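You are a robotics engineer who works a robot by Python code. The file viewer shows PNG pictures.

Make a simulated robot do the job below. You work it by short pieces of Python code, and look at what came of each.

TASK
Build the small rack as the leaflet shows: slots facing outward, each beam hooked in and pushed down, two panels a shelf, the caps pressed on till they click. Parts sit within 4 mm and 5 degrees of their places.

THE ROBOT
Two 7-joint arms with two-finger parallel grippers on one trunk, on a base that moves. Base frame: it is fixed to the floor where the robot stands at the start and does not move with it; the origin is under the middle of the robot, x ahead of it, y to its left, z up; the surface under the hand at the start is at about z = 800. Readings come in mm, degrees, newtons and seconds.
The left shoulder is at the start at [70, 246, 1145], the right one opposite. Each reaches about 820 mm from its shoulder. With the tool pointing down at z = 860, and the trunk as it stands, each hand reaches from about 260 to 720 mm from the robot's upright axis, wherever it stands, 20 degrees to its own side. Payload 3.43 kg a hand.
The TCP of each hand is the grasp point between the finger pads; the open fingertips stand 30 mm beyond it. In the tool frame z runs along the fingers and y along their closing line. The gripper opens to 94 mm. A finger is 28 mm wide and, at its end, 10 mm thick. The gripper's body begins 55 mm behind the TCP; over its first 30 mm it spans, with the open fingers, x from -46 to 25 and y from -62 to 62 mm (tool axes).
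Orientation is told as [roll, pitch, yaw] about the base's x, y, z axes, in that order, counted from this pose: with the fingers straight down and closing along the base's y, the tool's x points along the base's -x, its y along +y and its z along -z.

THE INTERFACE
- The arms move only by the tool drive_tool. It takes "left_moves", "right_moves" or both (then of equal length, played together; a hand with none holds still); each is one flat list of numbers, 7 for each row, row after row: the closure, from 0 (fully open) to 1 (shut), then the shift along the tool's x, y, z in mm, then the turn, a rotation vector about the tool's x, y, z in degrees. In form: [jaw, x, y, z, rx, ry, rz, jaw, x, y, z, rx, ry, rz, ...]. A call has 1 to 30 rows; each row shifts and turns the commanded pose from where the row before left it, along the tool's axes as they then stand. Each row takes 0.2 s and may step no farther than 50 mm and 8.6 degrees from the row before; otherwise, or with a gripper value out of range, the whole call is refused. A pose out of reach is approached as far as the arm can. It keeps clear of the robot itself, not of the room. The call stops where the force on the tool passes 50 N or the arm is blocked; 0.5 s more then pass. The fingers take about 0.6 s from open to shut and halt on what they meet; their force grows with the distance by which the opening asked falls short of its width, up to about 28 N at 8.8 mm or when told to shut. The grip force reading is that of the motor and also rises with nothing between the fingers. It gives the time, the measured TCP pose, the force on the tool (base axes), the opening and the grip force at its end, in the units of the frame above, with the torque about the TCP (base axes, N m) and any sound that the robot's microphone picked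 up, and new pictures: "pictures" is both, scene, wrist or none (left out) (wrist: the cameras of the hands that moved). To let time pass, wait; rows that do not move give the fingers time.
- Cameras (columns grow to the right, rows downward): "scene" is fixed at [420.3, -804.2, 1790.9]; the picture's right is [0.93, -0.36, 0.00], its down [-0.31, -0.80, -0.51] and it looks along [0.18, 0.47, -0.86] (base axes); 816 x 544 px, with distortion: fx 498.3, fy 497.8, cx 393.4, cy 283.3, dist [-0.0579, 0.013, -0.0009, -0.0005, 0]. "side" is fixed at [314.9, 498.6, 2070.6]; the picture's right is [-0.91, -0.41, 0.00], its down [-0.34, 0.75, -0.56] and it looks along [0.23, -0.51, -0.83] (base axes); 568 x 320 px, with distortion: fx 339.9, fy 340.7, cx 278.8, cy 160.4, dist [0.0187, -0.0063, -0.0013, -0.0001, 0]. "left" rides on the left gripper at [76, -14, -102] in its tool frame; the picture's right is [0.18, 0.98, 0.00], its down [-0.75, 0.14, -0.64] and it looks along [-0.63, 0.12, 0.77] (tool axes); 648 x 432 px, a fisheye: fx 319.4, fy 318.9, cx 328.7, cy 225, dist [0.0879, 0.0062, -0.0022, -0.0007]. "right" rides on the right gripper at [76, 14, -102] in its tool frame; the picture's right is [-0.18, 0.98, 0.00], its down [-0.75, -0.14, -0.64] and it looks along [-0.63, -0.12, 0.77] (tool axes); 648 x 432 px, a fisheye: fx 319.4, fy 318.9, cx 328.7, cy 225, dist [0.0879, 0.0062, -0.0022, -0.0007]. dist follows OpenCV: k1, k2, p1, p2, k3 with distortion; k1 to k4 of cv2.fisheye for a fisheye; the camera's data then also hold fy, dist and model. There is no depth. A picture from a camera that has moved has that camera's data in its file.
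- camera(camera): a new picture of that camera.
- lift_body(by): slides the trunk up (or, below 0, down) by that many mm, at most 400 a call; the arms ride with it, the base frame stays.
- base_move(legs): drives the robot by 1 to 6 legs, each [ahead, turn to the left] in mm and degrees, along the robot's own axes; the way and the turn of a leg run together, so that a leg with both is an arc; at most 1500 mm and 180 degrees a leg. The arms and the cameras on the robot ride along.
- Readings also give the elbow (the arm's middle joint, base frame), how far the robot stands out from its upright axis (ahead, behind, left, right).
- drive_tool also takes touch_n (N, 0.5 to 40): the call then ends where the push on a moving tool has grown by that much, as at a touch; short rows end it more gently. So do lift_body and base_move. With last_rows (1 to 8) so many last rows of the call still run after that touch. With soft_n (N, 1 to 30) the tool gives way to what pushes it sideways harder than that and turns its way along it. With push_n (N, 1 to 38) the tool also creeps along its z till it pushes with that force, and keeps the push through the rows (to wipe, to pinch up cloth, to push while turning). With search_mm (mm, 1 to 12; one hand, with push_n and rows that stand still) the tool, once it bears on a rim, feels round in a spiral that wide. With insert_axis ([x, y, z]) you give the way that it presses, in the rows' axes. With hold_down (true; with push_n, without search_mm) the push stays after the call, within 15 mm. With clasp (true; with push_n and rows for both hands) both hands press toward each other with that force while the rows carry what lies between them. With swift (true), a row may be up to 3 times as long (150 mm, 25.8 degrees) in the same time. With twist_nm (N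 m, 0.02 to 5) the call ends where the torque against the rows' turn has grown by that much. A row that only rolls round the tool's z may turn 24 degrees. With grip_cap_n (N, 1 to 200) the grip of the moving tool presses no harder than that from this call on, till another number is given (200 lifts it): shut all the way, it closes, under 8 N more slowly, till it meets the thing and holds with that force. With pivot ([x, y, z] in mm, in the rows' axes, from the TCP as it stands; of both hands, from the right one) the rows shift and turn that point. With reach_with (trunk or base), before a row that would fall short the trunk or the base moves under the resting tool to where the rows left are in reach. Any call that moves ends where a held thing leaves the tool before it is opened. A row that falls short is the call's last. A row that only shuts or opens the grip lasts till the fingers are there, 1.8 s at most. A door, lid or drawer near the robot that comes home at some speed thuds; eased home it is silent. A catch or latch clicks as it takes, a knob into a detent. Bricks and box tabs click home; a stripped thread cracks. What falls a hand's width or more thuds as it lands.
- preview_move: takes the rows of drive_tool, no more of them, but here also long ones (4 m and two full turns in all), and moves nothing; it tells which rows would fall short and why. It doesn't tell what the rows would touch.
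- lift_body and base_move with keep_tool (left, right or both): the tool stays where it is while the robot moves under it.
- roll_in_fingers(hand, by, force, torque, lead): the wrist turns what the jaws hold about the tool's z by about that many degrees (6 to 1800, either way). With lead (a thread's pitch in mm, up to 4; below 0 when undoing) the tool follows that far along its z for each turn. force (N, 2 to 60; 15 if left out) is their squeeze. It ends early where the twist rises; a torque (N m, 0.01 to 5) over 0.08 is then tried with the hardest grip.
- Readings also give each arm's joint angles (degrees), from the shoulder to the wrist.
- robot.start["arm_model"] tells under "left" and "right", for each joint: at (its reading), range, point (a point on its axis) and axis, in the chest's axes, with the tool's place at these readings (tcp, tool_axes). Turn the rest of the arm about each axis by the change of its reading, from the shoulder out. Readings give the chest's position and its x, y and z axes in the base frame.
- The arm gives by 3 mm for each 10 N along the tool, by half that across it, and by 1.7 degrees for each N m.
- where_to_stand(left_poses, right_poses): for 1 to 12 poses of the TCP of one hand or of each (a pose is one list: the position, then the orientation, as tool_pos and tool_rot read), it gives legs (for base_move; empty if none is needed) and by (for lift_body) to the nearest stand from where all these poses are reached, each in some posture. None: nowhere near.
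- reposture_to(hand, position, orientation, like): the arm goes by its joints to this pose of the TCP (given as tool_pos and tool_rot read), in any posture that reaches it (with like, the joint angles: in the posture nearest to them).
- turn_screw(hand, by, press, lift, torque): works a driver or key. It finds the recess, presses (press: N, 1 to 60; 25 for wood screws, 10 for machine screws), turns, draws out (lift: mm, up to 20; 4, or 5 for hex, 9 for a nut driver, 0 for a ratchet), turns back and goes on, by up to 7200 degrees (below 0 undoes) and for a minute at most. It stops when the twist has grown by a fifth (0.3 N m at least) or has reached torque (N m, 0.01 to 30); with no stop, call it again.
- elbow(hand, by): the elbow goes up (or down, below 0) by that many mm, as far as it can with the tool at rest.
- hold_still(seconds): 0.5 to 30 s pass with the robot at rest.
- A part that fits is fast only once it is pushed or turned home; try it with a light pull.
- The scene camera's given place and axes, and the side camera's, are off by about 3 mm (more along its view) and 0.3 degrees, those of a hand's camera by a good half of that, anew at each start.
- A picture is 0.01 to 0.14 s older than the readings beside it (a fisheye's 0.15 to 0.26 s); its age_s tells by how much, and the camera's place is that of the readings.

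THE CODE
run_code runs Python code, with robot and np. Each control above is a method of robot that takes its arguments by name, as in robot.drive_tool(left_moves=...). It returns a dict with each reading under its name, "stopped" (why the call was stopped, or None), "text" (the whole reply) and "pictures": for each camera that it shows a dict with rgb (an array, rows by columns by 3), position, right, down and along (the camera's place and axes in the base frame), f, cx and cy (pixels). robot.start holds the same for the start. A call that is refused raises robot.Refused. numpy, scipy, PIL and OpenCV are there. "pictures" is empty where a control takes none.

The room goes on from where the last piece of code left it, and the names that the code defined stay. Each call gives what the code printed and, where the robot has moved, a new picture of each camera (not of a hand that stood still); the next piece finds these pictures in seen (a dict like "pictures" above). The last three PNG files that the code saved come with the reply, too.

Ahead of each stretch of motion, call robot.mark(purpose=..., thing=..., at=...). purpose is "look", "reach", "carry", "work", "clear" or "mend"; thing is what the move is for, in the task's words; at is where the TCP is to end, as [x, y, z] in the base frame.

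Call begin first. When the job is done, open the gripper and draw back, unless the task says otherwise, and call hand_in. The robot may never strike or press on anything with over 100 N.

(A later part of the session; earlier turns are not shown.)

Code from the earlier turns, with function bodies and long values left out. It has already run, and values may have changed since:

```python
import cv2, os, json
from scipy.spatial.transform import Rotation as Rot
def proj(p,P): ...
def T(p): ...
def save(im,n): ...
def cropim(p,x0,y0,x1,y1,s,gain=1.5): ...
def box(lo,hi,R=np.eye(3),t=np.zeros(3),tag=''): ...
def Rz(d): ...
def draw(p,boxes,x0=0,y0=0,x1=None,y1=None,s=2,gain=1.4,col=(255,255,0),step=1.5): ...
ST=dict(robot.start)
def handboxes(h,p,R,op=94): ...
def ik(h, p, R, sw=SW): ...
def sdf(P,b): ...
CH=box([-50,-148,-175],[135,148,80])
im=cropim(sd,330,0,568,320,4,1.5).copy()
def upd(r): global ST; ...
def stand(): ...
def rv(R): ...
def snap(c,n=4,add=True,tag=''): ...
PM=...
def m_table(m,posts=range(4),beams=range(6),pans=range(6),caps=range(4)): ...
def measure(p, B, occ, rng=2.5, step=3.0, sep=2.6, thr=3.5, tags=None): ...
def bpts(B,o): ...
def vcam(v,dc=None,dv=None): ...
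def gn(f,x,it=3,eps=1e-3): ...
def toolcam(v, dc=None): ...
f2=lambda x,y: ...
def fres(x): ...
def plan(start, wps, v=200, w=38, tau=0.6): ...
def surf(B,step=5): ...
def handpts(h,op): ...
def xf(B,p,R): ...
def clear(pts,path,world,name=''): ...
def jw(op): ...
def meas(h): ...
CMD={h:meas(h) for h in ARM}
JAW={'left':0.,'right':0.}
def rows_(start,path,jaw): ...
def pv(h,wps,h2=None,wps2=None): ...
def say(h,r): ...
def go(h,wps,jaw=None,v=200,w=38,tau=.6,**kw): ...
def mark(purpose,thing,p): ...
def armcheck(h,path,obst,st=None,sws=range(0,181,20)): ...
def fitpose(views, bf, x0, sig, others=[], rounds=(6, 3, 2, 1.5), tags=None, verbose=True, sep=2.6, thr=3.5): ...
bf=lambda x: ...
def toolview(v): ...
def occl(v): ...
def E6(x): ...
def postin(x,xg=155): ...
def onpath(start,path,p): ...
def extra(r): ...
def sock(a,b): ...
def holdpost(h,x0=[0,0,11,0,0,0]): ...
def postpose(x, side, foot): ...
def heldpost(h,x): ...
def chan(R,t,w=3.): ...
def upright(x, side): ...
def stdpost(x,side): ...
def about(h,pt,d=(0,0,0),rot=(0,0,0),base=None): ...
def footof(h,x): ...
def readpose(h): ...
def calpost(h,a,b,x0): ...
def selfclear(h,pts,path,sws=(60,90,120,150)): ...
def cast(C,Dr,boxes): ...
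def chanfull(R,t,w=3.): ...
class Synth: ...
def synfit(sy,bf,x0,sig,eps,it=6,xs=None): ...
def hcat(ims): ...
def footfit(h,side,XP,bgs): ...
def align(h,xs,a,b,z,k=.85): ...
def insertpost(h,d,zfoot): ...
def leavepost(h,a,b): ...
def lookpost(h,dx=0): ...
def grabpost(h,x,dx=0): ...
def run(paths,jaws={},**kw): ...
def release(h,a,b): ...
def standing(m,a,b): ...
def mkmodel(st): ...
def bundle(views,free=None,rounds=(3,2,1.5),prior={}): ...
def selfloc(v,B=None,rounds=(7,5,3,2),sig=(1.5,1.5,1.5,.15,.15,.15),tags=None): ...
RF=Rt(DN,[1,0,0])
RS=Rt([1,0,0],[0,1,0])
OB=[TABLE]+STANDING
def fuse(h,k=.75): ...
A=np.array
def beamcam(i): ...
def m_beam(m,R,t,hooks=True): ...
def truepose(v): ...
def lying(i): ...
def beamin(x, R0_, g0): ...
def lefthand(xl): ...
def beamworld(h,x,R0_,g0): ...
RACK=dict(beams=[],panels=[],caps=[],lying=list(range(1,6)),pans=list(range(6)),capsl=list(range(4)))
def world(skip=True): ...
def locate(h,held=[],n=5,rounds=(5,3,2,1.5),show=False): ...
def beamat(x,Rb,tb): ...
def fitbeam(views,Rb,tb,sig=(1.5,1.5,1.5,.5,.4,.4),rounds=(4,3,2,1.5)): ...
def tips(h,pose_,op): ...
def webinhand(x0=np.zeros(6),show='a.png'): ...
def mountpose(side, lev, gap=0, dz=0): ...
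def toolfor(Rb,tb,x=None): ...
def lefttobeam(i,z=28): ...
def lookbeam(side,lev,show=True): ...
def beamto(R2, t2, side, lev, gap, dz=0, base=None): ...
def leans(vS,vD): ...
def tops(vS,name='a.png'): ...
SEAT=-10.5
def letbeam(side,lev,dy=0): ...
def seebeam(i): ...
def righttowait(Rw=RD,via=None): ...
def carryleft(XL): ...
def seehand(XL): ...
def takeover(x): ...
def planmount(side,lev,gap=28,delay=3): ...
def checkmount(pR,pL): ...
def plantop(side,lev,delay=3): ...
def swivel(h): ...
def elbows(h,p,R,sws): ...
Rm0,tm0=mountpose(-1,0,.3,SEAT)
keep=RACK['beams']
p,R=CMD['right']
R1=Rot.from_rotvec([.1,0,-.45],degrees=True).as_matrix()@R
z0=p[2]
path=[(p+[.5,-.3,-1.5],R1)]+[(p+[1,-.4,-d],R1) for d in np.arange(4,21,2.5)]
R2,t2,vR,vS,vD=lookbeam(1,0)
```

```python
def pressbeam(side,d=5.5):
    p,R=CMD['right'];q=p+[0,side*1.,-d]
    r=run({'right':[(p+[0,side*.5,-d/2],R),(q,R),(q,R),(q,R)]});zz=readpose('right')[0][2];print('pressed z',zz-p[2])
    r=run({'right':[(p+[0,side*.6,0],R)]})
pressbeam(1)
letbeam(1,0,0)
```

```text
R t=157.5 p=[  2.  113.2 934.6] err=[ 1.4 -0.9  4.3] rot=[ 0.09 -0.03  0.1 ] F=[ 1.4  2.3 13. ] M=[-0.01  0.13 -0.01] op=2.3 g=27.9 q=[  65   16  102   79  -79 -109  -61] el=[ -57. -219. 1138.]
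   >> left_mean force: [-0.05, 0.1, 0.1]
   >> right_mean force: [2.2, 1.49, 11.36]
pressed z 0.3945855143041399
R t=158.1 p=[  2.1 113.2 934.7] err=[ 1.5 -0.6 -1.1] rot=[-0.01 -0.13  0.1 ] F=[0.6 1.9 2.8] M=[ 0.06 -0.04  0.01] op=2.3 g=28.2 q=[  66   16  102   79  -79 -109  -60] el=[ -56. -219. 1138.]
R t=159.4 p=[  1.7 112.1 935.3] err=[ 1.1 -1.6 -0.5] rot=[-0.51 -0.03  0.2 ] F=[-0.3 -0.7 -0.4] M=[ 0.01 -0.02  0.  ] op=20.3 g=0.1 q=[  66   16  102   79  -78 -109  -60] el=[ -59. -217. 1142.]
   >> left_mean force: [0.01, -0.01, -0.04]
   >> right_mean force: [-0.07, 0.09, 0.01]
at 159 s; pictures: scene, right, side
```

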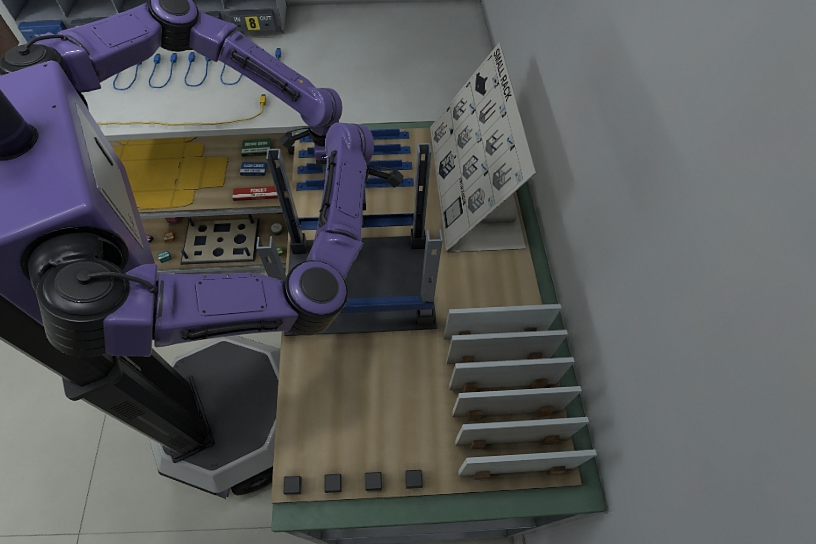

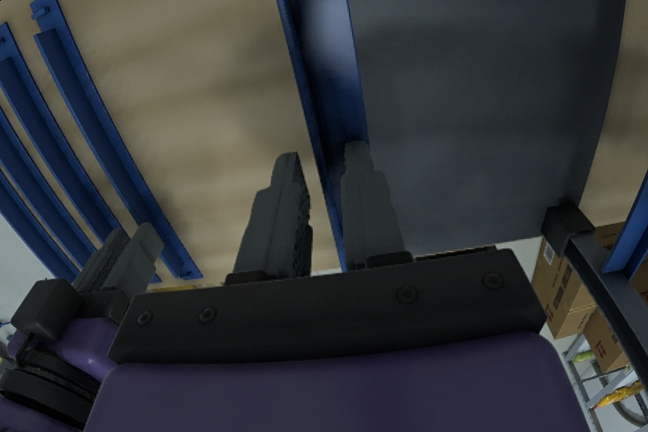

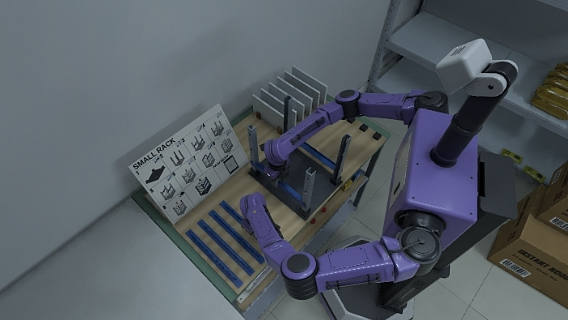

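```python
PL,PW,PT=220.5,124.4,9.8
# panel frame = tool frame at a nominal grip: x along the long edge, z from the gripped edge across the panel, y through it
def m_pan(R,t,tag='panel'): return [box([-PL/2,-PT/2,0],[PL/2,PT/2,PW],R,t,tag)]
def panstand(i):
    R=Rz(PM['qyaw']);return R@RF,R@[PM['qx']+PM['ql']/2,PM['qy']-i*PM['qp'],PM['z0']+PM['qh']]
GP=A([-25.,0,-1.5])   # panel point at the TCP
def panplace(lev,far,dz=0):
    R=Rz(PM['yaw']);xc=62.9*(1 if far else -1)
    return R@RS,R@[xc-PW/2,0,0]+[PM['cx'],PM['cy'],904.0+90*lev+PT/2+dz]
def panin(x): R=E6(x);return R,x[:3]-R@GP
def panworld(x,pose=None):
    Rb,tb=panin(x);p,R=pose or CMD['right'];return R@Rb,p+R@tb
def toolpan(Rb,tb,x=np.zeros(6)):
    Rh,th=panin(x);R=Rb@Rh.T;return tb-R@th,R
def mix(Ra,Rb,s): return Ra@Rot.from_rotvec(s*rv(Ra.T@Rb),degrees=True).as_matrix()
print(RS,RF)
CMD['right']=readpose('right');p,R=CMD['right'];g,Rg=toolpan(*panstand(0));print(g)
path=plan(CMD['right'],[(p+[0,0,25],R,100),(A([10,85,1100.]),RF),(A([70,10,1195.]),RF),(A([225,-125,1195.]),RF),(g+[0,0,130],Rg),(g+[0,0,45],Rg,130)],v=230,w=40)
clear(handpts('right',32),path[2:],world(),'hand');pv('right',path);armcheck('right',path[::3],OB)
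```

```text
[[0. 0. 1.]
 [1. 0. 0.]
 [0. 1. 0.]] [[ 1.  0.  0.]
 [ 0. -1.  0.]
 [ 0.  0. -1.]]
[ 263.32 -146.19  934.82]
clear hand 20 {'standing': (17.5, 1, [107.0, 6.0, -114.0]), 'panel': (19.9, 19, [-14.0, 16.0, 30.0])}
preview right every row is in reach
[  2. 112. 939.] best 40 sw 84.0 [ 75  17  89  79  46 100  57] ok sw (np.float64(42.0), np.float64(174.0))
[   5.  102. 1010.] best 43 sw 90.0 [ 86  21  87  85  54 103  57] ok sw (np.float64(36.0), np.float64(174.0))
[  28.   62. 1126.] best 50 sw 96.0 [101  28  87  88  63 112  48] ok sw (np.float64(60.0), np.float64(174.0))
[  97.  -13. 1192.] best 51 sw 108.0 [118  35  71  82  77 111  32] ok sw (np.float64(66.0), np.float64(174.0))
[ 193.  -97. 1192.] best 50 sw 108.0 [117  38  66  65  75 114  11] ok sw (np.float64(60.0), np.float64(174.0))
[ 250. -139. 1109.] best 38 sw 78.0 [ 88  38 104  52  38 123  -5] ok sw (np.float64(42.0), np.float64(174.0))
[ 263. -146. 1017.] best 31 sw 72.0 [ 76  35 113  46  35 113  -4] ok sw (np.float64(42.0), np.float64(174.0))
[ 263. -146.  980.] best 29 sw 72.0 [ 73  33 113  43  36 108  -2] ok sw (np.float64(-30.0), np.float64(174.0))
at 159 s; pictures: scene, side
```

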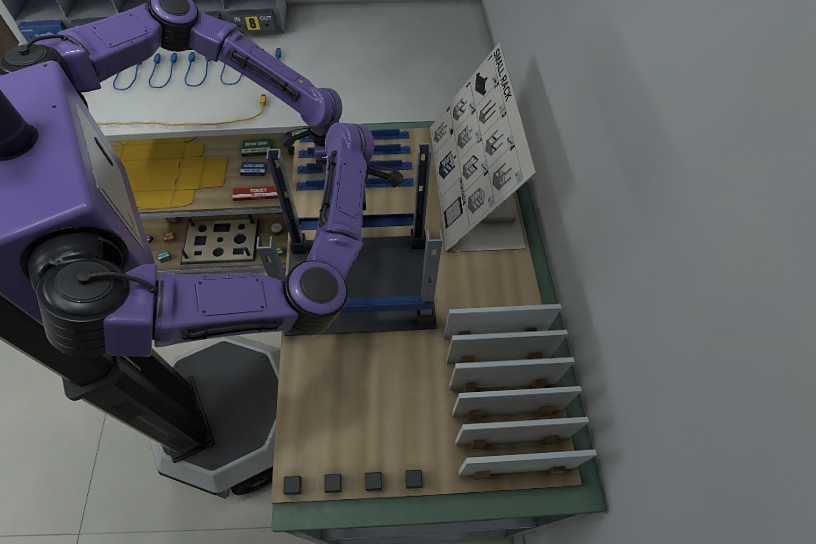

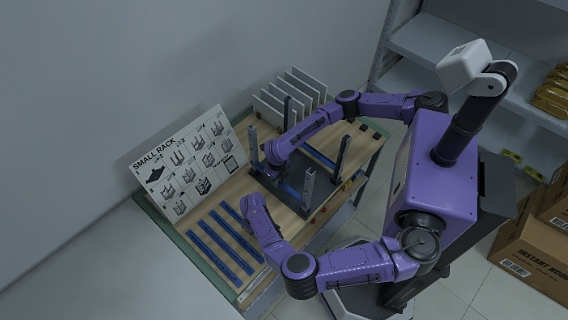

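```python
def armcl(h,path,sws=(-30,0,20,40,60,80,100,120),obst=None):
    bx,by,hd,zc=stand();Rc=Rz(hd);c=np.array([bx,by,zc]);obst=obst or OB
    for p,R in path:
        r=ik(h,Rc.T@(p-c),Rc.T@R,np.radians(A(sws,float)))
        if r is None: print(np.round(p),'far');continue
        n=len(sws);E=r['E'][:n];ts=np.linspace(0,1,12)[None,:,None]
        F=E[:,None]+ts*(r['W']-E)[:,None];U=r['S']+ts[:,4:]*(E-r['S'])[:,None]
        P=np.concatenate([F,U],1);rad=np.array([60,58,54,50,47,45,45,45,45,45,45,47]+[55]*8);Pw=P@Rc.T+c
        cl=np.min([(sdf(Pw,b)-rad).min(1) for b in obst],0);ch=(sdf(P[:,:12],CH)-rad[:12]).min(1)
        m=r['mg'].min(1).reshape(-1,n).max(0)
        print(np.round(p).astype(int),' '.join('%4d/%3d/%3d'%(a,b,min(d,999)) for a,b,d in zip(cl,m,ch)))
print([b['tag'] for b in OB])
def pancarry(start,lev,far,x=np.zeros(6),dz=25):
    p,R=start;g,Rg=toolpan(*panplace(lev,far),x);c=toolpan(*panplace(lev,1),x)[0]-[40 if far else 62,0,0]
    w=[(p+[0,0,35],R,100),(A([255,min(p[1],-160)*.6-70,1105.]),R),(A([170,-200,1215.]),mix(RF,RS,.45)),(A([30,-70,1195.]),mix(RF,RS,.9)),(A([c[0],c[1],1170.]),Rg)]
    return w,c,g,Rg
w,c,g,Rg=pancarry(toolpan(*panstand(0)),0,1)
pc=plan(toolpan(*panstand(0)),w,v=220,w=42);RACK['pans']=[1,2,3,4,5]
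PP=surf(m_pan(*panin(np.zeros(6))))
clear(PP,pc[3:],world(),'panel');clear(handpts('right',10),pc[3:],world(),'hand');RACK['pans']=[0,1,2,3,4,5]
print('sw: clearance/joint margin/chest');armcl('right',pc[::3]+[(A([c[0],c[1],z]),Rg) for z in(1170,1100,1030,960)]+[(g,Rg),toolpan(*panplace(0,0,30)),toolpan(*panplace(0,0)),(toolpan(*panplace(0,0))[0]-[40,0,0],Rg)])
```

```text
['table', 'standing', 'standing', 'standing', 'standing']
clear panel 20 {}
clear hand 20 {}
sw: clearance/joint margin/chest
[ 263 -146  938]    2/  1/171   13/-26/183   20/-20/196   26/  0/210   31/ 20/223   35/ 36/233   37/ 36/237   38/ 36/236
[ 261 -151 1003]   24/  0/170   34/-26/186   43/-21/203   52/ -1/221   61/ 19/237   68/ 43/247   72/ 45/249   75/ 45/244
[ 247 -169 1110]   22/ -2/170   72/-99/192   99/-21/214  117/ -3/237  132/ 18/255  142/ 42/264  149/ 56/261  152/ 54/247
[ 209 -184 1164]  -42/ -7/134   46/-99/165  106/-99/201  135/-99/238  155/ 10/267  168/ 32/281  169/ 51/275  169/ 36/254
[ 167 -191 1207]  -61/-14/ 93   24/-31/129   94/-99/179  150/-99/232  178/ -7/263  187/ 22/269  187/ 34/262  187/ 23/246
[ 106 -140 1206]   -5/-31/  7  -14/-22/ 71   31/-15/130   74/ -7/183  109/-99/197  131/  6/200  138/ 16/197  138/ 16/188
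[  39  -80 1195]   29/ -7/-39   -3/ -5/ 22  -14/  0/ 78    6/  6/115   30/ -1/130   54/-99/135   64/ -3/136   64/  6/134
[ -34  -29 1172]   60/  4/-45   46/  5/-12   27/  5/ 31    1/  5/ 65  -10/-99/ 77   10/-99/ 77   34/-99/ 77   51/-99/ 77
[ -40  -25 1170]   64/  5/-49   51/  5/-13   32/  5/ 27    4/  5/ 61  -11/-99/ 72    6/-99/ 72   32/-99/ 72   50/-99/ 72
[ -40  -25 1100]   54/  4/-25   50/ 11/  1   35/ 11/ 27   13/ 11/ 54   -9/ -4/ 72  -29/-99/ 72  -17/-99/ 72    2/-99/ 72
[ -40  -25 1030]   54/  0/ 16   50/ 11/ 33   37/ 20/ 46   16/ 20/ 62   -5/  5/ 78  -28/-99/ 81  -37/-99/ 81  -31/-99/ 81
[-40 -25 960]   54/ -3/ 37   50/ 11/ 70   38/ 26/ 78   19/ 31/ 88   -2/ 12/ 97  -24/-99/105  -42/-99/111  -52/-99/110
[  0 -25 909]   27/-12/ 38   18/  4/ 95    7/ 19/109   -5/ 37/120  -22/ 33/130  -35/ 15/137  -53/ -2/142  -46/ -3/144
[-126  -25  939]  129/ 10/ 55  119/ 30/ 78   93/ 31/ 76   60/ -7/ 74   24/-99/ 75  -14/-99/ 77  -51/-99/ 73  -23/-99/ 65
[-126  -25  909]  126/  9/ 62  119/ 30/ 93   94/ 32/ 92   62/  0/ 89   26/-99/ 88  -12/-99/ 89  -48/-99/ 86  -35/-99/ 77
[-166  -25  909]  160/ 18/ 68  144/ 32/ 92  111/ 14/ 89   69/-99/ 81   22/-99/ 77  -23/-99/ 75  -67/-99/ 67   -6/-99/ 52
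at 159 s; pictures: none, as the robot has not moved
```

```python
RS2=RS@Rz(180)
def armtab(h,path,st,sws=(-40,-20,0,20,40,60,80,100),obst=None,q=False):
    bx,by,hd,zc=st;Rc=Rz(hd);c=np.array([bx,by,zc]);obst=obst or OB
    for p,R in path:
        p=A(p,float);r=ik(h,Rc.T@(p-c),Rc.T@R,np.radians(A(sws,float)))
        if r is None: print(np.round(p),'far');continue
        n=len(sws);E=r['E'][:n];ts=np.linspace(0,1,12)[None,:,None]
        F=E[:,None]+ts*(r['W']-E)[:,None];U=r['S']+ts[:,4:]*(E-r['S'])[:,None]
        P=np.concatenate([F,U],1);rad=np.array([60,58,54,50,47,45,45,45,45,45,45,47]+[55]*8);Pw=P@Rc.T+c
        cl=np.min([(sdf(Pw,b)-rad).min(1) for b in obst],0);ch=(sdf(P[:,:12],CH)-rad[:12]).min(1)
        mm=r['mg'].min(1).reshape(-1,n);m=mm.max(0)
        print(np.round(p).astype(int),' '.join('%4d/%3d/%3d'%(a,b,min(d,999)) for a,b,d in zip(cl,m,ch)))
        if q:
            k=r['mg'].min(1).argmax();print('      best q',r['q'][k].round().astype(int),'sw',r['sw'][k])
st=stand()
for nm,Rg,y in(('RS',RS,-25),('RS2',RS2,25)):
  for zc in(1250,1150):
    print(nm,zc);armtab('right',[([-40,y,1165],Rg),([-40,y,1040],Rg),([-5,y,909],Rg),([-5,y,999],Rg),([-5,y,1089],Rg),([-130,y,909],Rg)],st[:3]+(zc,),q=(zc==1250))
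```

```text
RS 1250
[ -40  -25 1165]   61/ -1/-60   61/  5/-37   50/  5/-13   32/  5/ 27    4/  5/ 61  -12/-99/ 73    2/-99/ 73   27/-99/ 73
      best q [ -17  -10  137  138 -104   69  -67] sw -20.0
[ -40  -25 1040]   53/ -1/  0   53/  3/ 15   49/ 11/ 27   36/ 18/ 41   15/ 18/ 59   -6/  4/ 76  -28/-99/ 78  -38/-99/ 78
      best q [   3   24  123  126 -107  107  -50] sw 20.0
[ -5 -25 909]   29/-16/ 19   28/ -6/ 62   21/  5/ 95   11/ 20/107   -1/ 38/118  -19/ 32/128  -34/ 13/135  -52/ -6/139
      best q [  16   29  108  102 -102  113  -27] sw 40.0
[ -5 -25 999]   29/-10/  8   29/ -3/ 43   21/  5/ 55   10/ 17/ 70   -5/ 26/ 88  -24/ 25/102  -38/  0/114  -47/-99/121
      best q [  18   32  112  117 -101  117  -42] sw 40.0
[  -5  -25 1089]   29/ -3/-24   29/  0/ -1   22/  5/ 18    7/ 14/ 45  -10/ 14/ 73  -29/ 14/ 96  -42/-99/105  -41/-99/105
      best q [  5  21 131 129 -99 100 -56] sw 20.0
[-130  -25  909]  129/  5/ 39  129/ 16/ 79  122/ 31/ 92   96/ 31/ 91   64/ -4/ 87   27/-99/ 86  -12/-99/ 87  -48/-99/ 84
      best q [  -9   19  116  106 -125  110  -30] sw 0.0
RS 1150
[ -40  -25 1165]   61/-13/-85   61/  0/-45   49/  3/ -9   17/  3/ 45  -14/  3/ 73  -28/-99/ 73  -22/-99/ 73   11/-99/ 73
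[ -40  -25 1040]   53/  0/-54   53/  7/-34   49/  7/ -8   26/  7/ 24    8/  7/ 58  -13/-99/ 73  -29/-99/ 73  -40/-99/ 73
[ -5 -25 909]   29/ -9/  7   29/ -3/ 37   21/  5/ 50    9/ 17/ 67   -6/ 25/ 85  -25/ 25/100  -38/ -1/112  -46/-99/118
[ -5 -25 999]   29/ -2/-29   29/  0/ -5   22/  6/ 15    7/ 13/ 44  -11/ 13/ 73  -29/ 13/ 96  -42/-99/105  -47/-99/105
[  -5  -25 1089]   29/ -8/-55   29/  3/-27   21/  6/  1    3/  7/ 48  -17/  7/ 84  -34/  7/103  -44/-99/105  -47/-99/105
[-130  -25  909]  129/ 11/ 13  129/ 19/ 26   95/ 20/ 29   30/ 20/ 29   44/-99/ 29   19/-99/ 29  -16/-99/ 29  -47/-99/ 28
RS2 1250
[ -40   25 1165]   61/ -6/-57   61/  7/-29   61/ 15/  2   27/ 15/ 37  -10/ 15/ 79  -34/-99/ 93    0/-99/ 93   34/-99/ 93
      best q [   2   -3  131  129 -107   93  109] sw 0.0
[ -40   25 1040]   53/  1/  5   53/  7/ 23   53/ 15/ 38   35/ 26/ 53    2/ 26/ 75  -27/  2/ 96  -46/-99/ 98  -40/-99/ 98
      best q [  10   16  119  117 -108  110  128] sw 20.0
[ -5  25 909]   29/-13/ 23   29/ -2/ 56   29/ 10/ 85   18/ 24/ 97   -5/ 20/112  -32/ 23/125  -51/ 14/137  -42/  2/146
      best q [  7  15 122  93 133 -98  35] sw 20.0
[ -5  25 999]   29/ -7/ 12   29/  0/ 46   29/ 10/ 58   15/ 22/ 75  -11/ 34/ 95  -36/ 23/115  -51/  0/131  -40/-99/140
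      best q [  25   24  108  109 -101  120  135] sw 40.0
[  -5   25 1089]   29/ -4/-17   29/  3/  8   29/ 10/ 28   10/ 20/ 55  -19/ 23/ 87  -40/ 16/114  -44/-99/125  -20/-99/125
      best q [  29   23  113  120 -100  125  118] sw 40.0
[-130   25  909]  129/  7/ 28  129/ 18/ 69  122/ 32/ 85   87/ 32/ 85   46/  3/ 84    5/-99/ 88  -34/-99/ 95  -57/-99/ 92
      best q [  11   15   99   98 -123  131  137] sw 20.0
RS2 1150
[ -40   25 1165]   61/-17/-83   61/ -5/-49   61/  8/  0    4/ 12/ 48  -34/ 12/ 93  -44/-99/ 93  -30/-99/ 93   12/-99/ 93
[ -40   25 1040]   53/ -4/-43   53/  9/-19   53/ 16/  6   21/ 16/ 38   -7/ 16/ 75  -35/-99/ 93  -52/-99/ 93  -43/-99/ 93
[ -5  25 909]   29/ -6/ 11   29/  0/ 43   29/ 10/ 54   15/ 22/ 73  -12/ 33/ 94  -36/ 22/114  -50/ -1/131  -40/-99/137
[ -5  25 999]   29/ -5/-22   29/  3/  4   29/ 10/ 25    9/ 20/ 54  -21/ 22/ 87  -41/ 15/115  -43/-99/125  -37/-99/125
[  -5   25 1089]   29/-12/-59   29/  2/-22   29/ 10/ 10    2/ 16/ 53  -31/ 16/ 98  -46/  7/124  -39/-99/125  -35/-99/125
[-130   25  909]  129/ 13/ 12  129/ 21/ 30   92/ 28/ 37   26/ 28/ 41   35/-99/ 41   -6/-99/ 41  -38/-99/ 41  -47/-99/ 41
at 159 s; pictures: none, as the robot has not moved
```

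```python
def after(st,d,turn):
    bx,by,hd,zc=st;a=np.radians(turn);ch=d*(np.sinc(a/2/np.pi));h=np.radians(hd)+a/2
    return (bx+ch*np.cos(h),by+ch*np.sin(h),hd+turn,zc)
def worst(st,poses,sws=np.arange(-10,131,20.)):
    bx,by,hd,zc=st;Rc=Rz(hd);c=np.array([bx,by,zc]);o=[]
    for p,R in poses:
        p=A(p,float);r=ik('right',Rc.T@(p-c),Rc.T@R,np.radians(sws))
        if r is None: return None
        n=len(sws);E=r['E'][:n];ts=np.linspace(0,1,12)[None,:,None]
        F=E[:,None]+ts*(r['W']-E)[:,None];rad=np.array([60,58,54,50,47,45,45,45,45,45,45,47]);Pw=F@Rc.T+c
        cl=np.min([(sdf(Pw,b)-rad).min(1) for b in OB],0);ch=(sdf(F,CH)-rad).min(1);m=r['mg'].min(1).reshape(-1,n).max(0)
        o.append((cl[m>0].min(),m.max(),ch[m.argmax()],r['d']))
    o=A(o);return o[:,0].min().round(),o[:,1].min().round(),o[:,2].min().round(),o[:,3].max().round()
st0=stand()
for nm,Rg,y in(('RS',RS,-25),('RS2',RS2,25)):
    poses=[([-60,y,z],Rg) for z in(1170,1050,940)]+[([x,y,z],Rg) for x in(0,-125,-165) for z in(909,999,1089)]
    for d in(-120,-160,-200,-240):
        print(nm,d,[(t,[int(v) for v in (worst(after(st0,d,t),poses) or [])]) for t in(-15,0,15,30)])
print('start',T(A([0,0,0.])),robot.hold_still.__doc__ if 0 else '')
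print([ (k,v) for k,v in ST.items() if 'out' in k or 'ahead' in k or 'base' in k])
vD=snap('side',4,False);c=vcam(vD);im=cropim(vD['p'],280,0,568,320,4,2.).copy()
for X in range(-1400,-399,100):
    for Y in range(-800,401,100):
        u,v=proj(c,A([X,Y,0.]));u=int((u-280+.5)*4);v=int((v+.5)*4)
        if 0<=u<im.shape[1] and 0<=v<im.shape[0]:
            cv2.circle(im,(u,v),2,(255,255,0),-1)
            if X%200==0 and Y%200==0: cv2.putText(im,'%d,%d'%(X/100,Y/100),(u+3,v-3),0,.5,(255,255,0),1)
save(im,'a.png')
```

```text
Traceback (most recent call last):
  File "code97", line 18, in <module>
    print(nm,d,[(t,[int(v) for v in (worst(after(st0,d,t),poses) or [])]) for t in(-15,0,15,30)])
                                     ~~~~~^^^^^^^^^^^^^^^^^^^^^^
  File "code97", line 12, in worst
    o.append((cl[m>0].min(),m.max(),ch[m.argmax()],r['d']))
              ~~~~~~~~~~~^^
ValueError: zero-size array to reduction operation minimum which has no identity
at 159 s; pictures: none, as the robot has not moved
```

```python
def worst(st,poses,sws=np.arange(-10,131,20.)):
    bx,by,hd,zc=st;Rc=Rz(hd);c=np.array([bx,by,zc]);o=[]
    for p,R in poses:
        p=A(p,float);r=ik('right',Rc.T@(p-c),Rc.T@R,np.radians(sws))
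        if r is None: return None
        n=len(sws);E=r['E'][:n];ts=np.linspace(0,1,12)[None,:,None]
        F=E[:,None]+ts*(r['W']-E)[:,None];rad=np.array([60,58,54,50,47,45,45,45,45,45,45,47]);Pw=F@Rc.T+c
        cl=np.min([(sdf(Pw,b)-rad).min(1) for b in OB],0);ch=(sdf(F,CH)-rad).min(1);m=r['mg'].min(1).reshape(-1,n).max(0)
        if m.max()<=0: return None
        o.append((cl[m>0].min(),m.max(),ch[m.argmax()],r['d']))
    o=A(o);return o[:,0].min().round(),o[:,1].min().round(),o[:,2].min().round(),o[:,3].max().round()
for nm,Rg,y in(('RS',RS,-25),('RS2',RS2,25)):
    poses=[([-60,y,z],Rg) for z in(1170,1050,940)]+[([x,y,z],Rg) for x in(0,-125,-165) for z in(909,999,1089)]
    for d in(-120,-160,-200,-240):
        print(nm,d,[(t,[int(v) for v in (worst(after(st0,d,t),poses) or [])]) for t in(-30,-15,0,15,30)])
print('start',T(A([0,0,0.])))
print([ (k,v) for k,v in ST.items() if 'out' in k or 'ahead' in k or 'base' in k])
vD=snap('side',4,False);c=vcam(vD);im=cropim(vD['p'],280,0,568,320,4,2.).copy()
for X in range(-1400,-399,100):
    for Y in range(-800,401,100):
        u,v=proj(c,A([X,Y,0.]));u=int((u-280+.5)*4);v=int((v+.5)*4)
        if 0<=u<im.shape[1] and 0<=v<im.shape[0]:
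            cv2.circle(im,(u,v),2,(255,255,0),-1)
            if X%200==0 and Y%200==0: cv2.putText(im,'%d,%d'%(X/100,Y/100),(u+3,v-3),0,.5,(255,255,0),1)
save(im,'a.png')
```

```text
RS -120 [(-30, [8, 10, 56, 600]), (-15, [-4, 29, 53, 559]), (0, [-23, 21, 25, 516]), (15, [-49, 11, 17, 472]), (30, [])]
RS -160 [(-30, []), (-15, [3, 23, 94, 587]), (0, [-10, 26, 69, 543]), (15, [-33, 17, 64, 499]), (30, [])]
RS -200 [(-30, []), (-15, [11, 13, 92, 616]), (0, [-2, 32, 116, 572]), (15, [-16, 18, 86, 526]), (30, [-41, 8, 81, 483])]
RS -240 [(-30, []), (-15, []), (0, [5, 29, 126, 602]), (15, [-7, 25, 137, 556]), (30, [-24, 7, 132, 510])]
RS2 -120 [(-30, []), (-15, [1, 15, 57, 589]), (0, [-24, 22, 62, 546]), (15, [-57, 20, 62, 502]), (30, [-49, 7, 27, 460])]
RS2 -160 [(-30, []), (-15, [16, 8, 53, 617]), (0, [-9, 19, 68, 574]), (15, [-36, 19, 80, 529]), (30, [-55, 7, 77, 485])]
RS2 -200 [(-30, []), (-15, []), (0, [6, 17, 77, 603]), (15, [-17, 21, 94, 557]), (30, [-44, 11, 99, 512])]
RS2 -240 [(-30, []), (-15, []), (0, []), (15, [-3, 21, 136, 587]), (30, [-26, 8, 150, 541])]
start [-610.34   46.75    0.  ]
[('stands out', [614.0, 272.0, 460.0, 371.0]), ("left joints allow a turn about the tool's z of", [220.0, -130.0]), ("right joints allow a turn about the tool's z of", [240.0, -110.0])]
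at 159 s; pictures: a.png
```

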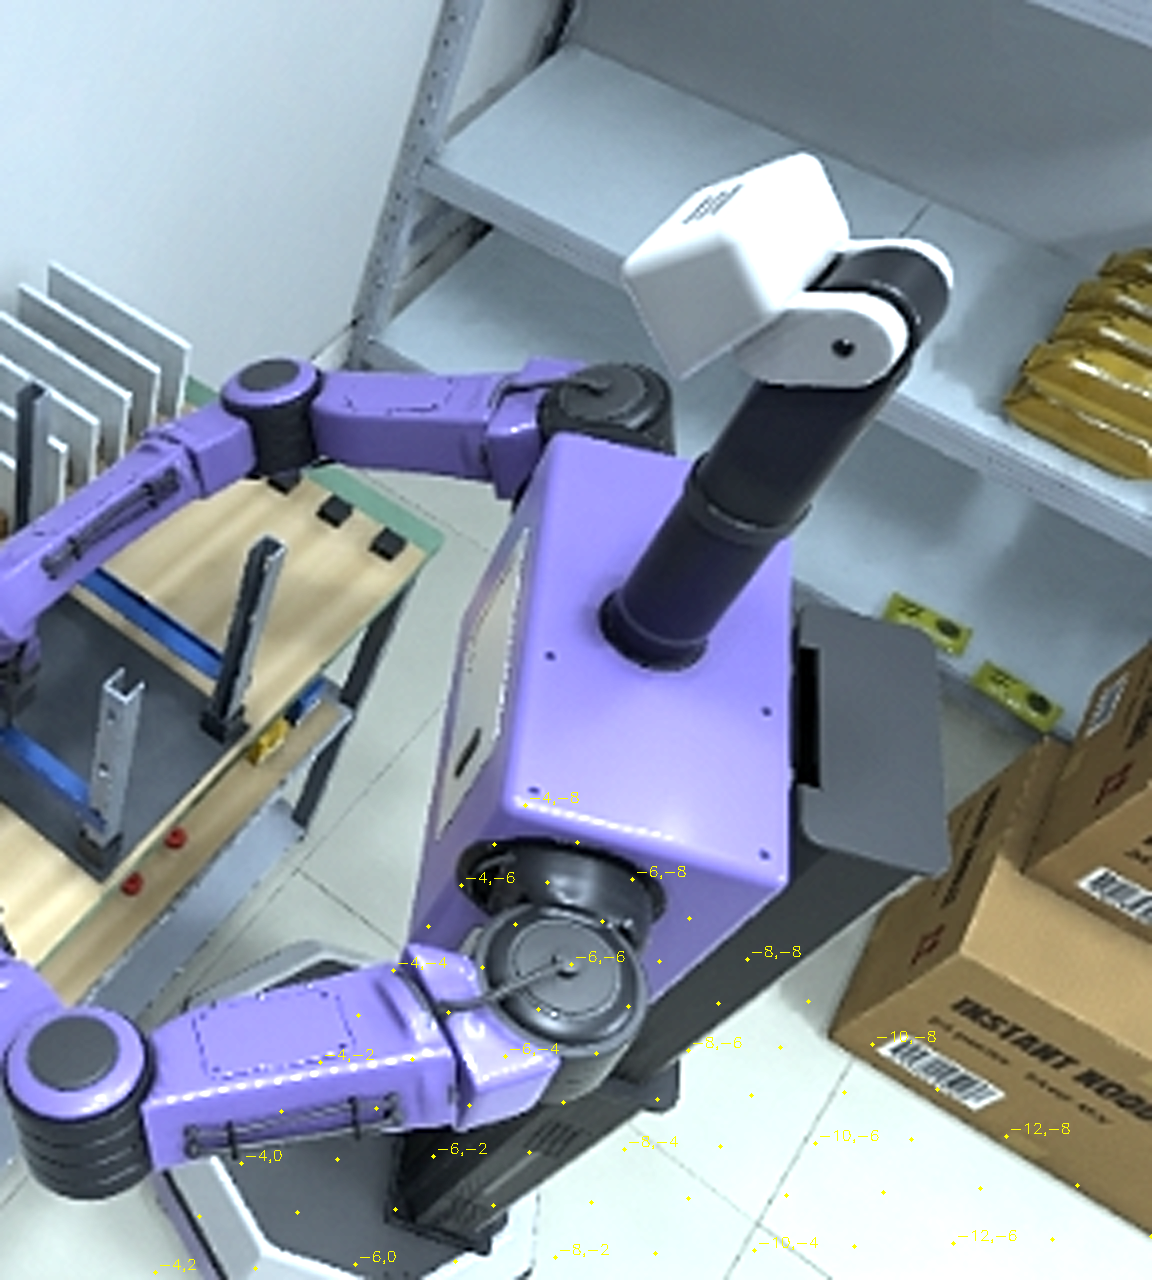

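```python
for nm,Rg,y,d,t in(('RS',RS,-25,-170,-12),('RS',RS,-25,-220,0),('RS2',RS2,25,-180,0),('RS2',RS2,20,-140,-12)):
    s=after(st0,d,t);print(nm,d,t,np.round(s))
    armtab('right',[([-60,y,1170],Rg),([-60,y,1000],Rg),([0,y,909],Rg),([0,y,1089],Rg),([-125,y,909],Rg),([-165,y,1089],Rg)],s,sws=(0,20,40,60,80,100,120),q=True)
```

```text
RS -170 -12 [-645. -136.   12. 1252.]
[ -60  -25 1170]   78/  2/ 32   75/ 12/ 74   67/ 24/122   62/ 37/164   62/ 40/188   68/ 38/194   75/ 32/182
      best q [ 75  18  91 102 -55 119 -40] sw 80.0
[ -60  -25 1000]   69/  4/ 46   69/ 17/ 73   67/ 32/105   63/ 35/136   56/ 35/164   52/ 31/177   51/ 22/176
      best q [ 47  13  97  85 -73 102 -25] sw 59.99999999999999
[  0 -25 909]   26/ -2/ 38   23/ 13/ 59   20/ 22/ 83   18/ 25/106   14/ 25/126   12/ 22/139   13/ 16/143
      best q [ 45   2  98  53 -73  83  -1] sw 59.99999999999999
[   0  -25 1089]   26/ -2/ 38   21/ 10/ 76   16/ 24/120    9/ 36/160    4/ 38/187    2/ 35/196    3/ 28/188
      best q [ 69  15  88  85 -52 102 -23] sw 80.0
[-125  -25  909]  125/ 12/ 60  125/ 25/ 73  125/ 30/ 91  121/ 32/111  112/ 29/129  103/ 23/143   98/ 14/147
      best q [ 41   9  87  78 -82 110 -18] sw 59.99999999999999
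[-165  -25 1089]  165/ 17/ 31  165/ 27/ 53  156/ 34/ 86  137/ 31/120  121/ 16/125  113/  8/125  122/ 14/125
      best q [ 35  11 107 110 -91 115 -54] sw 40.0
RS -220 0 [-684. -174.   24. 1252.]
[ -60  -25 1170]   78/ -7/ 45   74/  3/ 94   67/ 16/144   61/ 33/187   61/ 42/210   67/ 41/216   74/ 42/204
      best q [ 74  28  95 101 -56 120 -41] sw 80.0
[ -60  -25 1000]   69/ -6/ 53   69/  7/ 89   67/ 23/125   62/ 41/158   55/ 44/186   51/ 41/199   50/ 33/197
      best q [ 60  22  85  84 -63 112 -20] sw 80.0
[  0 -25 909]   26/-13/ 54   23/  4/ 78   20/ 21/104   17/ 32/127   14/ 33/147   12/ 31/160   12/ 26/163
      best q [ 54  11  87  52 -59  90   3] sw 80.0
[   0  -25 1089]   26/-13/ 53   21/  0/ 96   15/ 16/141    8/ 34/183    3/ 47/209    1/ 46/219    2/ 39/210
      best q [ 68  25  93  85 -52 103 -23] sw 80.0
[-125  -25  909]  125/  1/ 62  125/ 16/ 85  125/ 33/108  120/ 38/131  111/ 37/150  102/ 32/164   98/ 24/167
      best q [ 40  15  95  77 -82 111 -18] sw 59.99999999999999
[-165  -25 1089]  165/  6/ 39  165/ 17/ 71  155/ 30/108  136/ 29/142  119/ 14/165  111/  7/177  121/ 13/178
      best q [ 33  17 116 109 -92 116 -55] sw 40.0
RS2 -180 0 [-648. -157.   24. 1252.]
[ -60   25 1170]   78/ -1/ 36   78/  8/ 81   63/ 21/131   47/ 36/174   48/ 34/198   64/ 32/203   78/ 35/190
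      best q [ 58  17 110  99 -72 120 126] sw 59.99999999999999
[ -60   25 1000]   70/  0/ 45   70/ 13/ 77   70/ 23/112   59/ 20/144   46/ 15/171   38/ 21/185   37/ 26/183
      best q [  87    3   49   82 -125 -124   85] sw 119.99999999999999
[  0  25 909]   27/ -7/ 45   27/  9/ 67   27/ 24/ 92   27/  4/114   23/ -7/134   20/  2/147   22/ 20/151
      best q [ 36   2 120  52 140 -82  41] sw 40.0
[   0   25 1089]   27/ -7/ 45   27/  5/ 85   24/ 20/129   12/ 26/170    1/ 19/196   -1/ 18/206    9/ 33/198
      best q [  96   10   54   84 -130 -113   70] sw 119.99999999999999
[-125   25  909]  125/  8/ 52  125/ 23/ 71  125/ 13/ 93  111/ 13/114   94/ 10/133   78/ 24/148   68/ 16/150
      best q [  66    2   57   73 -136 -134   88] sw 100.0
[-165   25 1089]  166/ 13/ 34  166/ 23/ 60  138/ 33/ 97  108/ 19/133   83/ -1/158   80/-99/160  106/  4/160
      best q [ 36  10 111 105 -99 125 120] sw 40.0
RS2 -140 -12 [-617. -127.   12. 1252.]
[ -60   20 1170]   81/  5/ 25   81/ 16/ 62   67/ 25/110   53/ 31/153   53/ 33/177   67/ 31/183   81/ 25/170
      best q [ 76  10  90  99 -59 126 136] sw 80.0
[ -60   20 1000]   72/  9/ 38   72/ 20/ 61   72/ 21/ 92   62/ 19/123   51/ 13/150   43/ 19/164   42/ 15/162
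      best q [ 35   4 109  82 -85  95 150] sw 40.0
[  0  20 909]   31/  1/ 31   31/ 12/ 49   31/ 17/ 70   31/  5/ 92   26/ -6/111   23/  0/124   24/ 10/129
      best q [ 37  -6 112  50 138 -79  41] sw 40.0
[   0   20 1089]   31/  2/ 31   31/ 14/ 66   25/ 25/107   13/ 25/148    6/ 17/174    2/ 16/184   11/ 22/176
      best q [ 42   3 118  83 -75  89 142] sw 40.0
[-125   20  909]  125/ 14/ 48  125/ 21/ 59  125/ 12/ 76  116/ 12/ 94  100/  8/113   86/ 15/129   77/  6/132
      best q [ 18  -2 114  73 130 -90  34] sw 20.0
[-165   20 1089]  167/ 14/ 27  167/ 22/ 45  143/ 27/ 78  116/ 23/105   92/  6/105   88/ -2/105  111/  9/105
      best q [ 37   4 102 105 -96 122 122] sw 40.0
at 159 s; pictures: none, as the robot has not moved
```

```python
CMD['left']=readpose('left');pl,Rl=CMD['left']
pL=plan(CMD['left'],[(pl+[0,0,55],Rl)],v=100)
n=len(path);jr=[jw(20)]*4+[jw(32)]
g,Rg=toolpan(*panstand(0));mark('reach','panel',g)
r=run({'right':path,'left':pL},{'right':jr});print(swivel('right'))
def seepan(i,show=True):
    CMD['right']=readpose('right');RACK['pans']=[k for k in RACK['pans'] if k!=i];Rb,tb=panstand(i)
    v=locate('right',m_pan(Rb,tb));CMD['right']=v['true']
    x=fitpose([v],lambda x:m_pan(*beamat(x,Rb,tb)),np.zeros(6),[2,2,.3,.7,.05,.5],world(),rounds=(6,4,2.5,1.5))
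    vS=snap('scene',4,False)
    x2=fitpose([vS],lambda x:m_pan(*beamat(x,Rb,tb)),np.zeros(6),[2,2,.1,.3,.05,.5],world(),rounds=(3,2,1.5))
    R2,t2=beamat(x,Rb,tb)
    if show: save(draw(vcam(v),m_pan(R2,t2)+world(),s=2.2,gain=1.6),'a.png')
    return x,x2,R2,t2
x,x2,R2,t2=seepan(0)
```

```text
R t=164.2 p=[ 266.2 -146.2  977.1] err=[ 2.9 -0.1 -2.7] rot=[ 0.1  -0.3   0.03] F=[ 0.3  0.2 -0.1] M=[0.01 0.   0.01] op=32.4 g=0.0 q=[  73   33  112   42  -75 -106 -115] el=[ -34. -295. 1188.]
L t=164.2 p=[-62.4 296.6 927.5] err=[ 1.5 -1.1  0.2] rot=[ 0.02  0.02 -0.  ] F=[-0.6 -0.   0. ] M=[ 0.01 -0.01  0.01] op=22.3 g=0.0 q=[ 90  36  69  87 -66 -81  49] el=[-358.  409. 1240.]
(np.float64(72.0), np.float64(2.308282524744922))
locate right [ 264.11 -146.5   977.78] vs read [-2.06  0.09  0.09] [-0.01 -0.01 -0.03] sg [0.12 0.27 0.11]
fit [-1.39  0.32  0.01  0.17  0.   -0.06] +- [1.76 0.08 0.3  0.07 0.05 0.07] n [308] med 0.05
fit [ 0.08 -0.21  0.   -0.08 -0.    0.22] +- [0.51 0.37 0.1  0.27 0.05 0.24] n [45] med 0.05
at 164 s; pictures: scene, right, left, side, a.png
```

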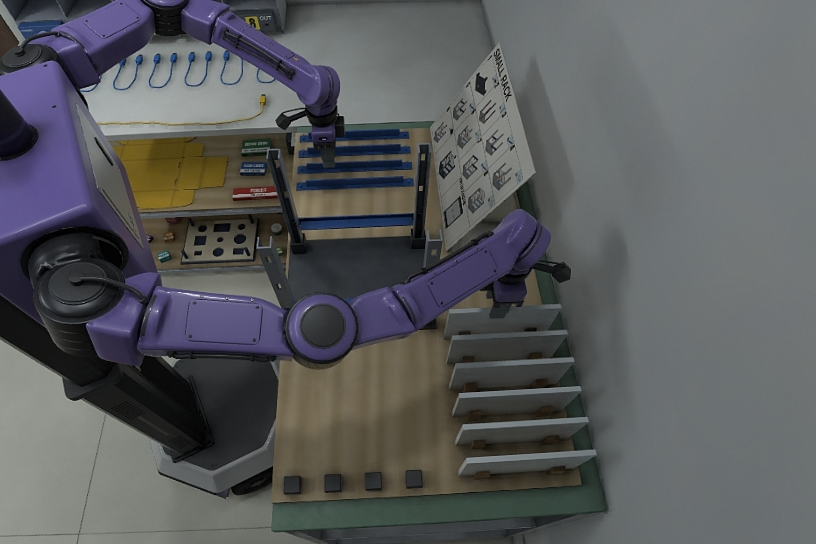

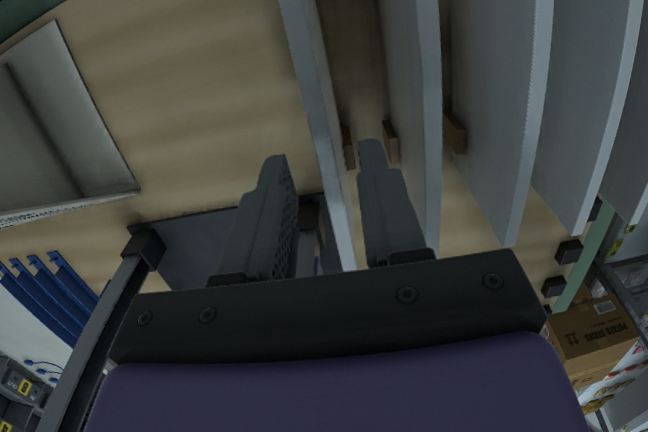

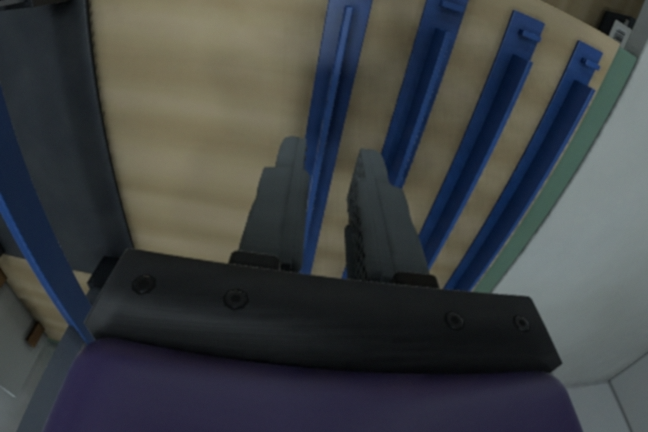

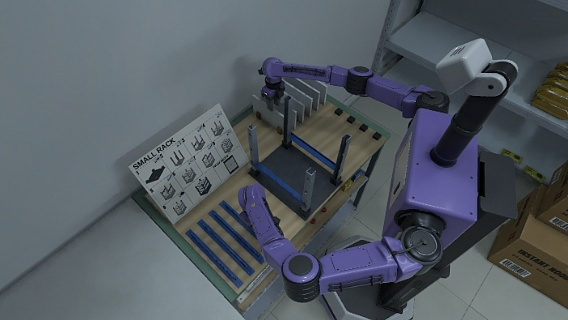

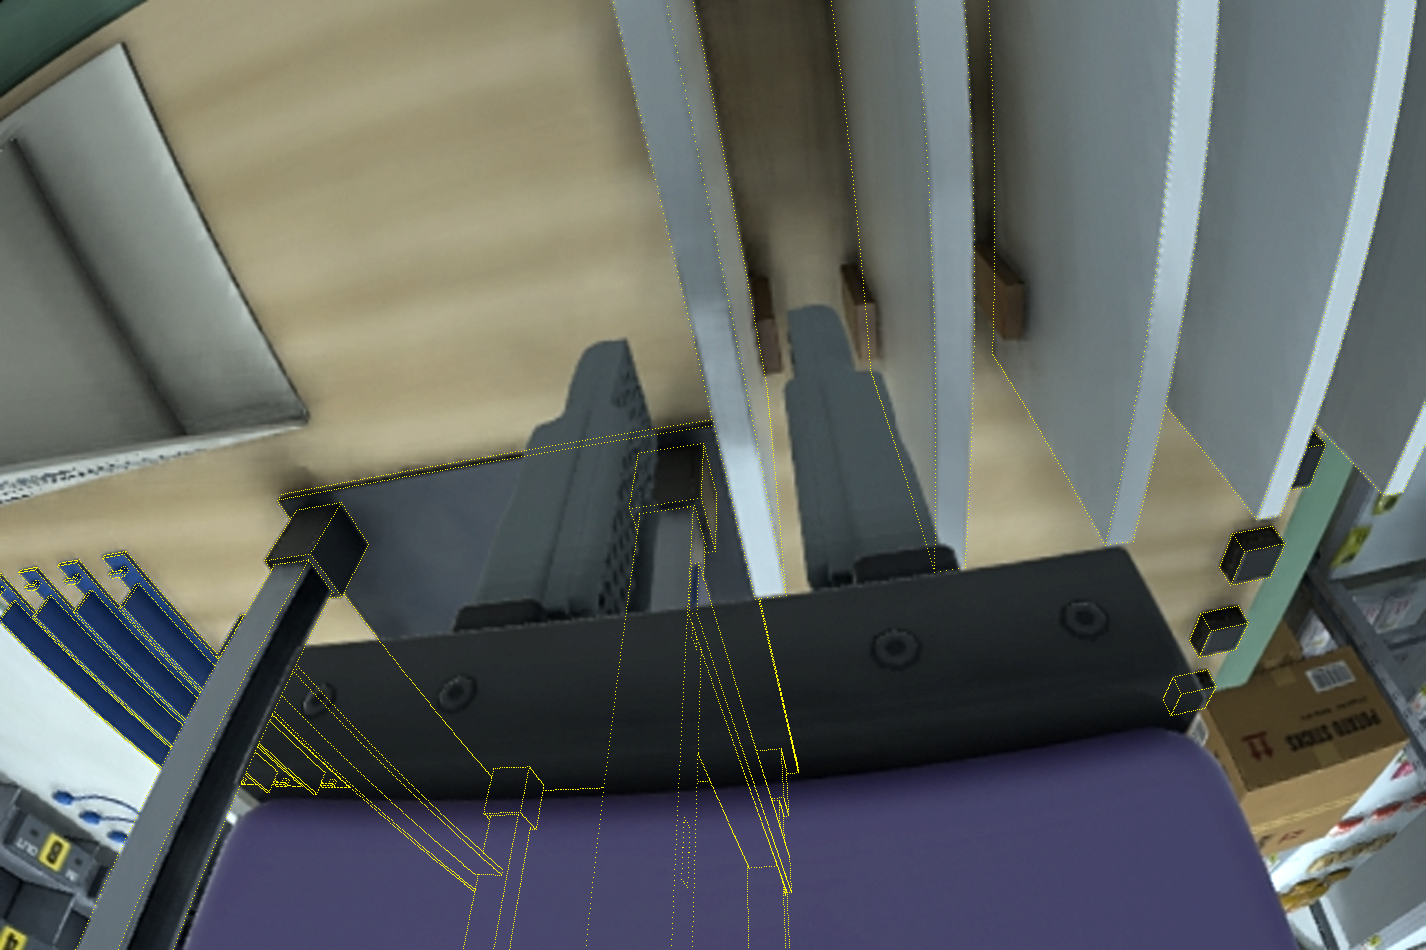

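```python
def grabpan(i,x,x2):
    Rb,tb=panstand(i);xx=A([x2[0],x[1],0,x[3],0,x[5]]);R2,t2=beamat(xx,Rb,tb);g,Rg=toolpan(R2,t2)
    p=plan(CMD['right'],[(g+[0,0,25],Rg),(g,Rg)],v=70,tau=.4)
    r=run({'right':p+[p[-1]]*2},{'right':[JAW['right']]*(len(p)+1)+[1.]})
    CMD['right']=readpose('right');v=locate('right',m_pan(R2,t2));CMD['right']=v['true'];p,R=v['true']
    Rh=R.T@R2;th=R.T@(t2-p);X=np.concatenate([th+Rh@GP,rv(Rh)]);print('in hand',X)
    X[[1,3,5]]=0
    return X
XP=grabpan(0,x,x2)
```

```text
R t=166.1 p=[ 262.  -143.6  933.6] err=[-1.3  2.2 -1.2] rot=[0.03 0.2  0.19] F=[-0.8  0.4  0.4] M=[ 0.06 -0.01 -0.02] op=14.3 g=28.4 q=[  70   29  113   36  -80 -100 -120] el=[ -41. -277. 1172.]
   >> left_mean force: [0.13, 0.14, -0.25]
   >> right_mean force: [-0.13, 0.16, -0.1]
locate right [ 262.22 -144.67  933.13] vs read [-0.34 -1.01 -1.39] [ 0.04 -0.15 -0.07] sg [0.12 0.27 0.15]
in hand [ 1.18  1.17 -1.69 -0.1   0.06  0.04]
at 166 s; pictures: scene, right, side
```

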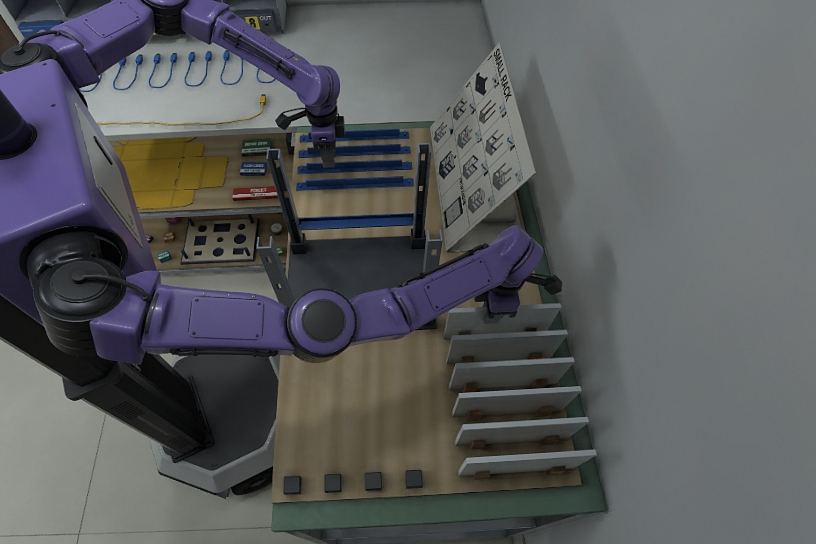

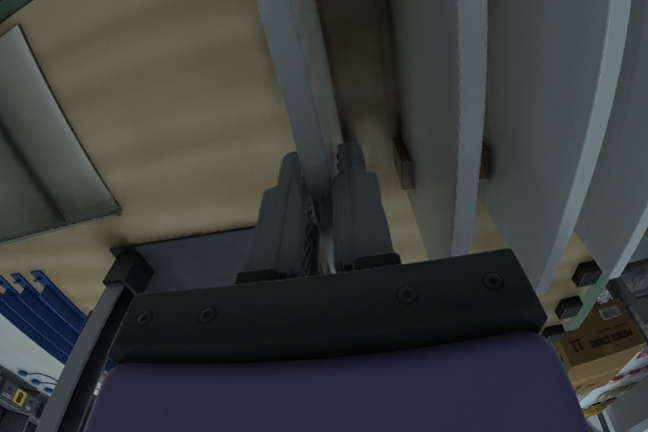

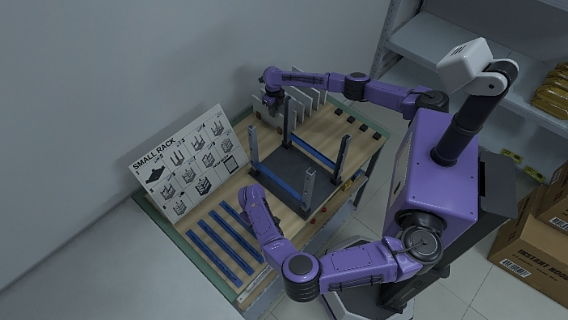

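```python
r=upd(robot.hold_still(seconds=.5));say('right',r)
v=snap('right',4,False);tv=toolview(v)
B=m_pan(*panin(XP))+handboxes('right',np.zeros(3),np.eye(3),ST['right_opening'])[:4]
save(hcat([draw(vcam(tv),B,220,60,440,290,4,2.2,step=.5),cropim(v['p'],220,60,440,290,4,2.2)]),'a.png')
```

```text
R t=166.6 p=[ 262.1 -143.6  933.6] err=[-0.1  1.1  0.5] rot=[-0.08  0.14  0.14] F=[-1.4 -0.2 -0.1] M=[-0.01  0.04 -0.02] op=14.3 g=28.2 q=[  70   29  113   36  -80 -100 -120] el=[ -41. -277. 1172.]
at 167 s; pictures: scene, side, a.png
```

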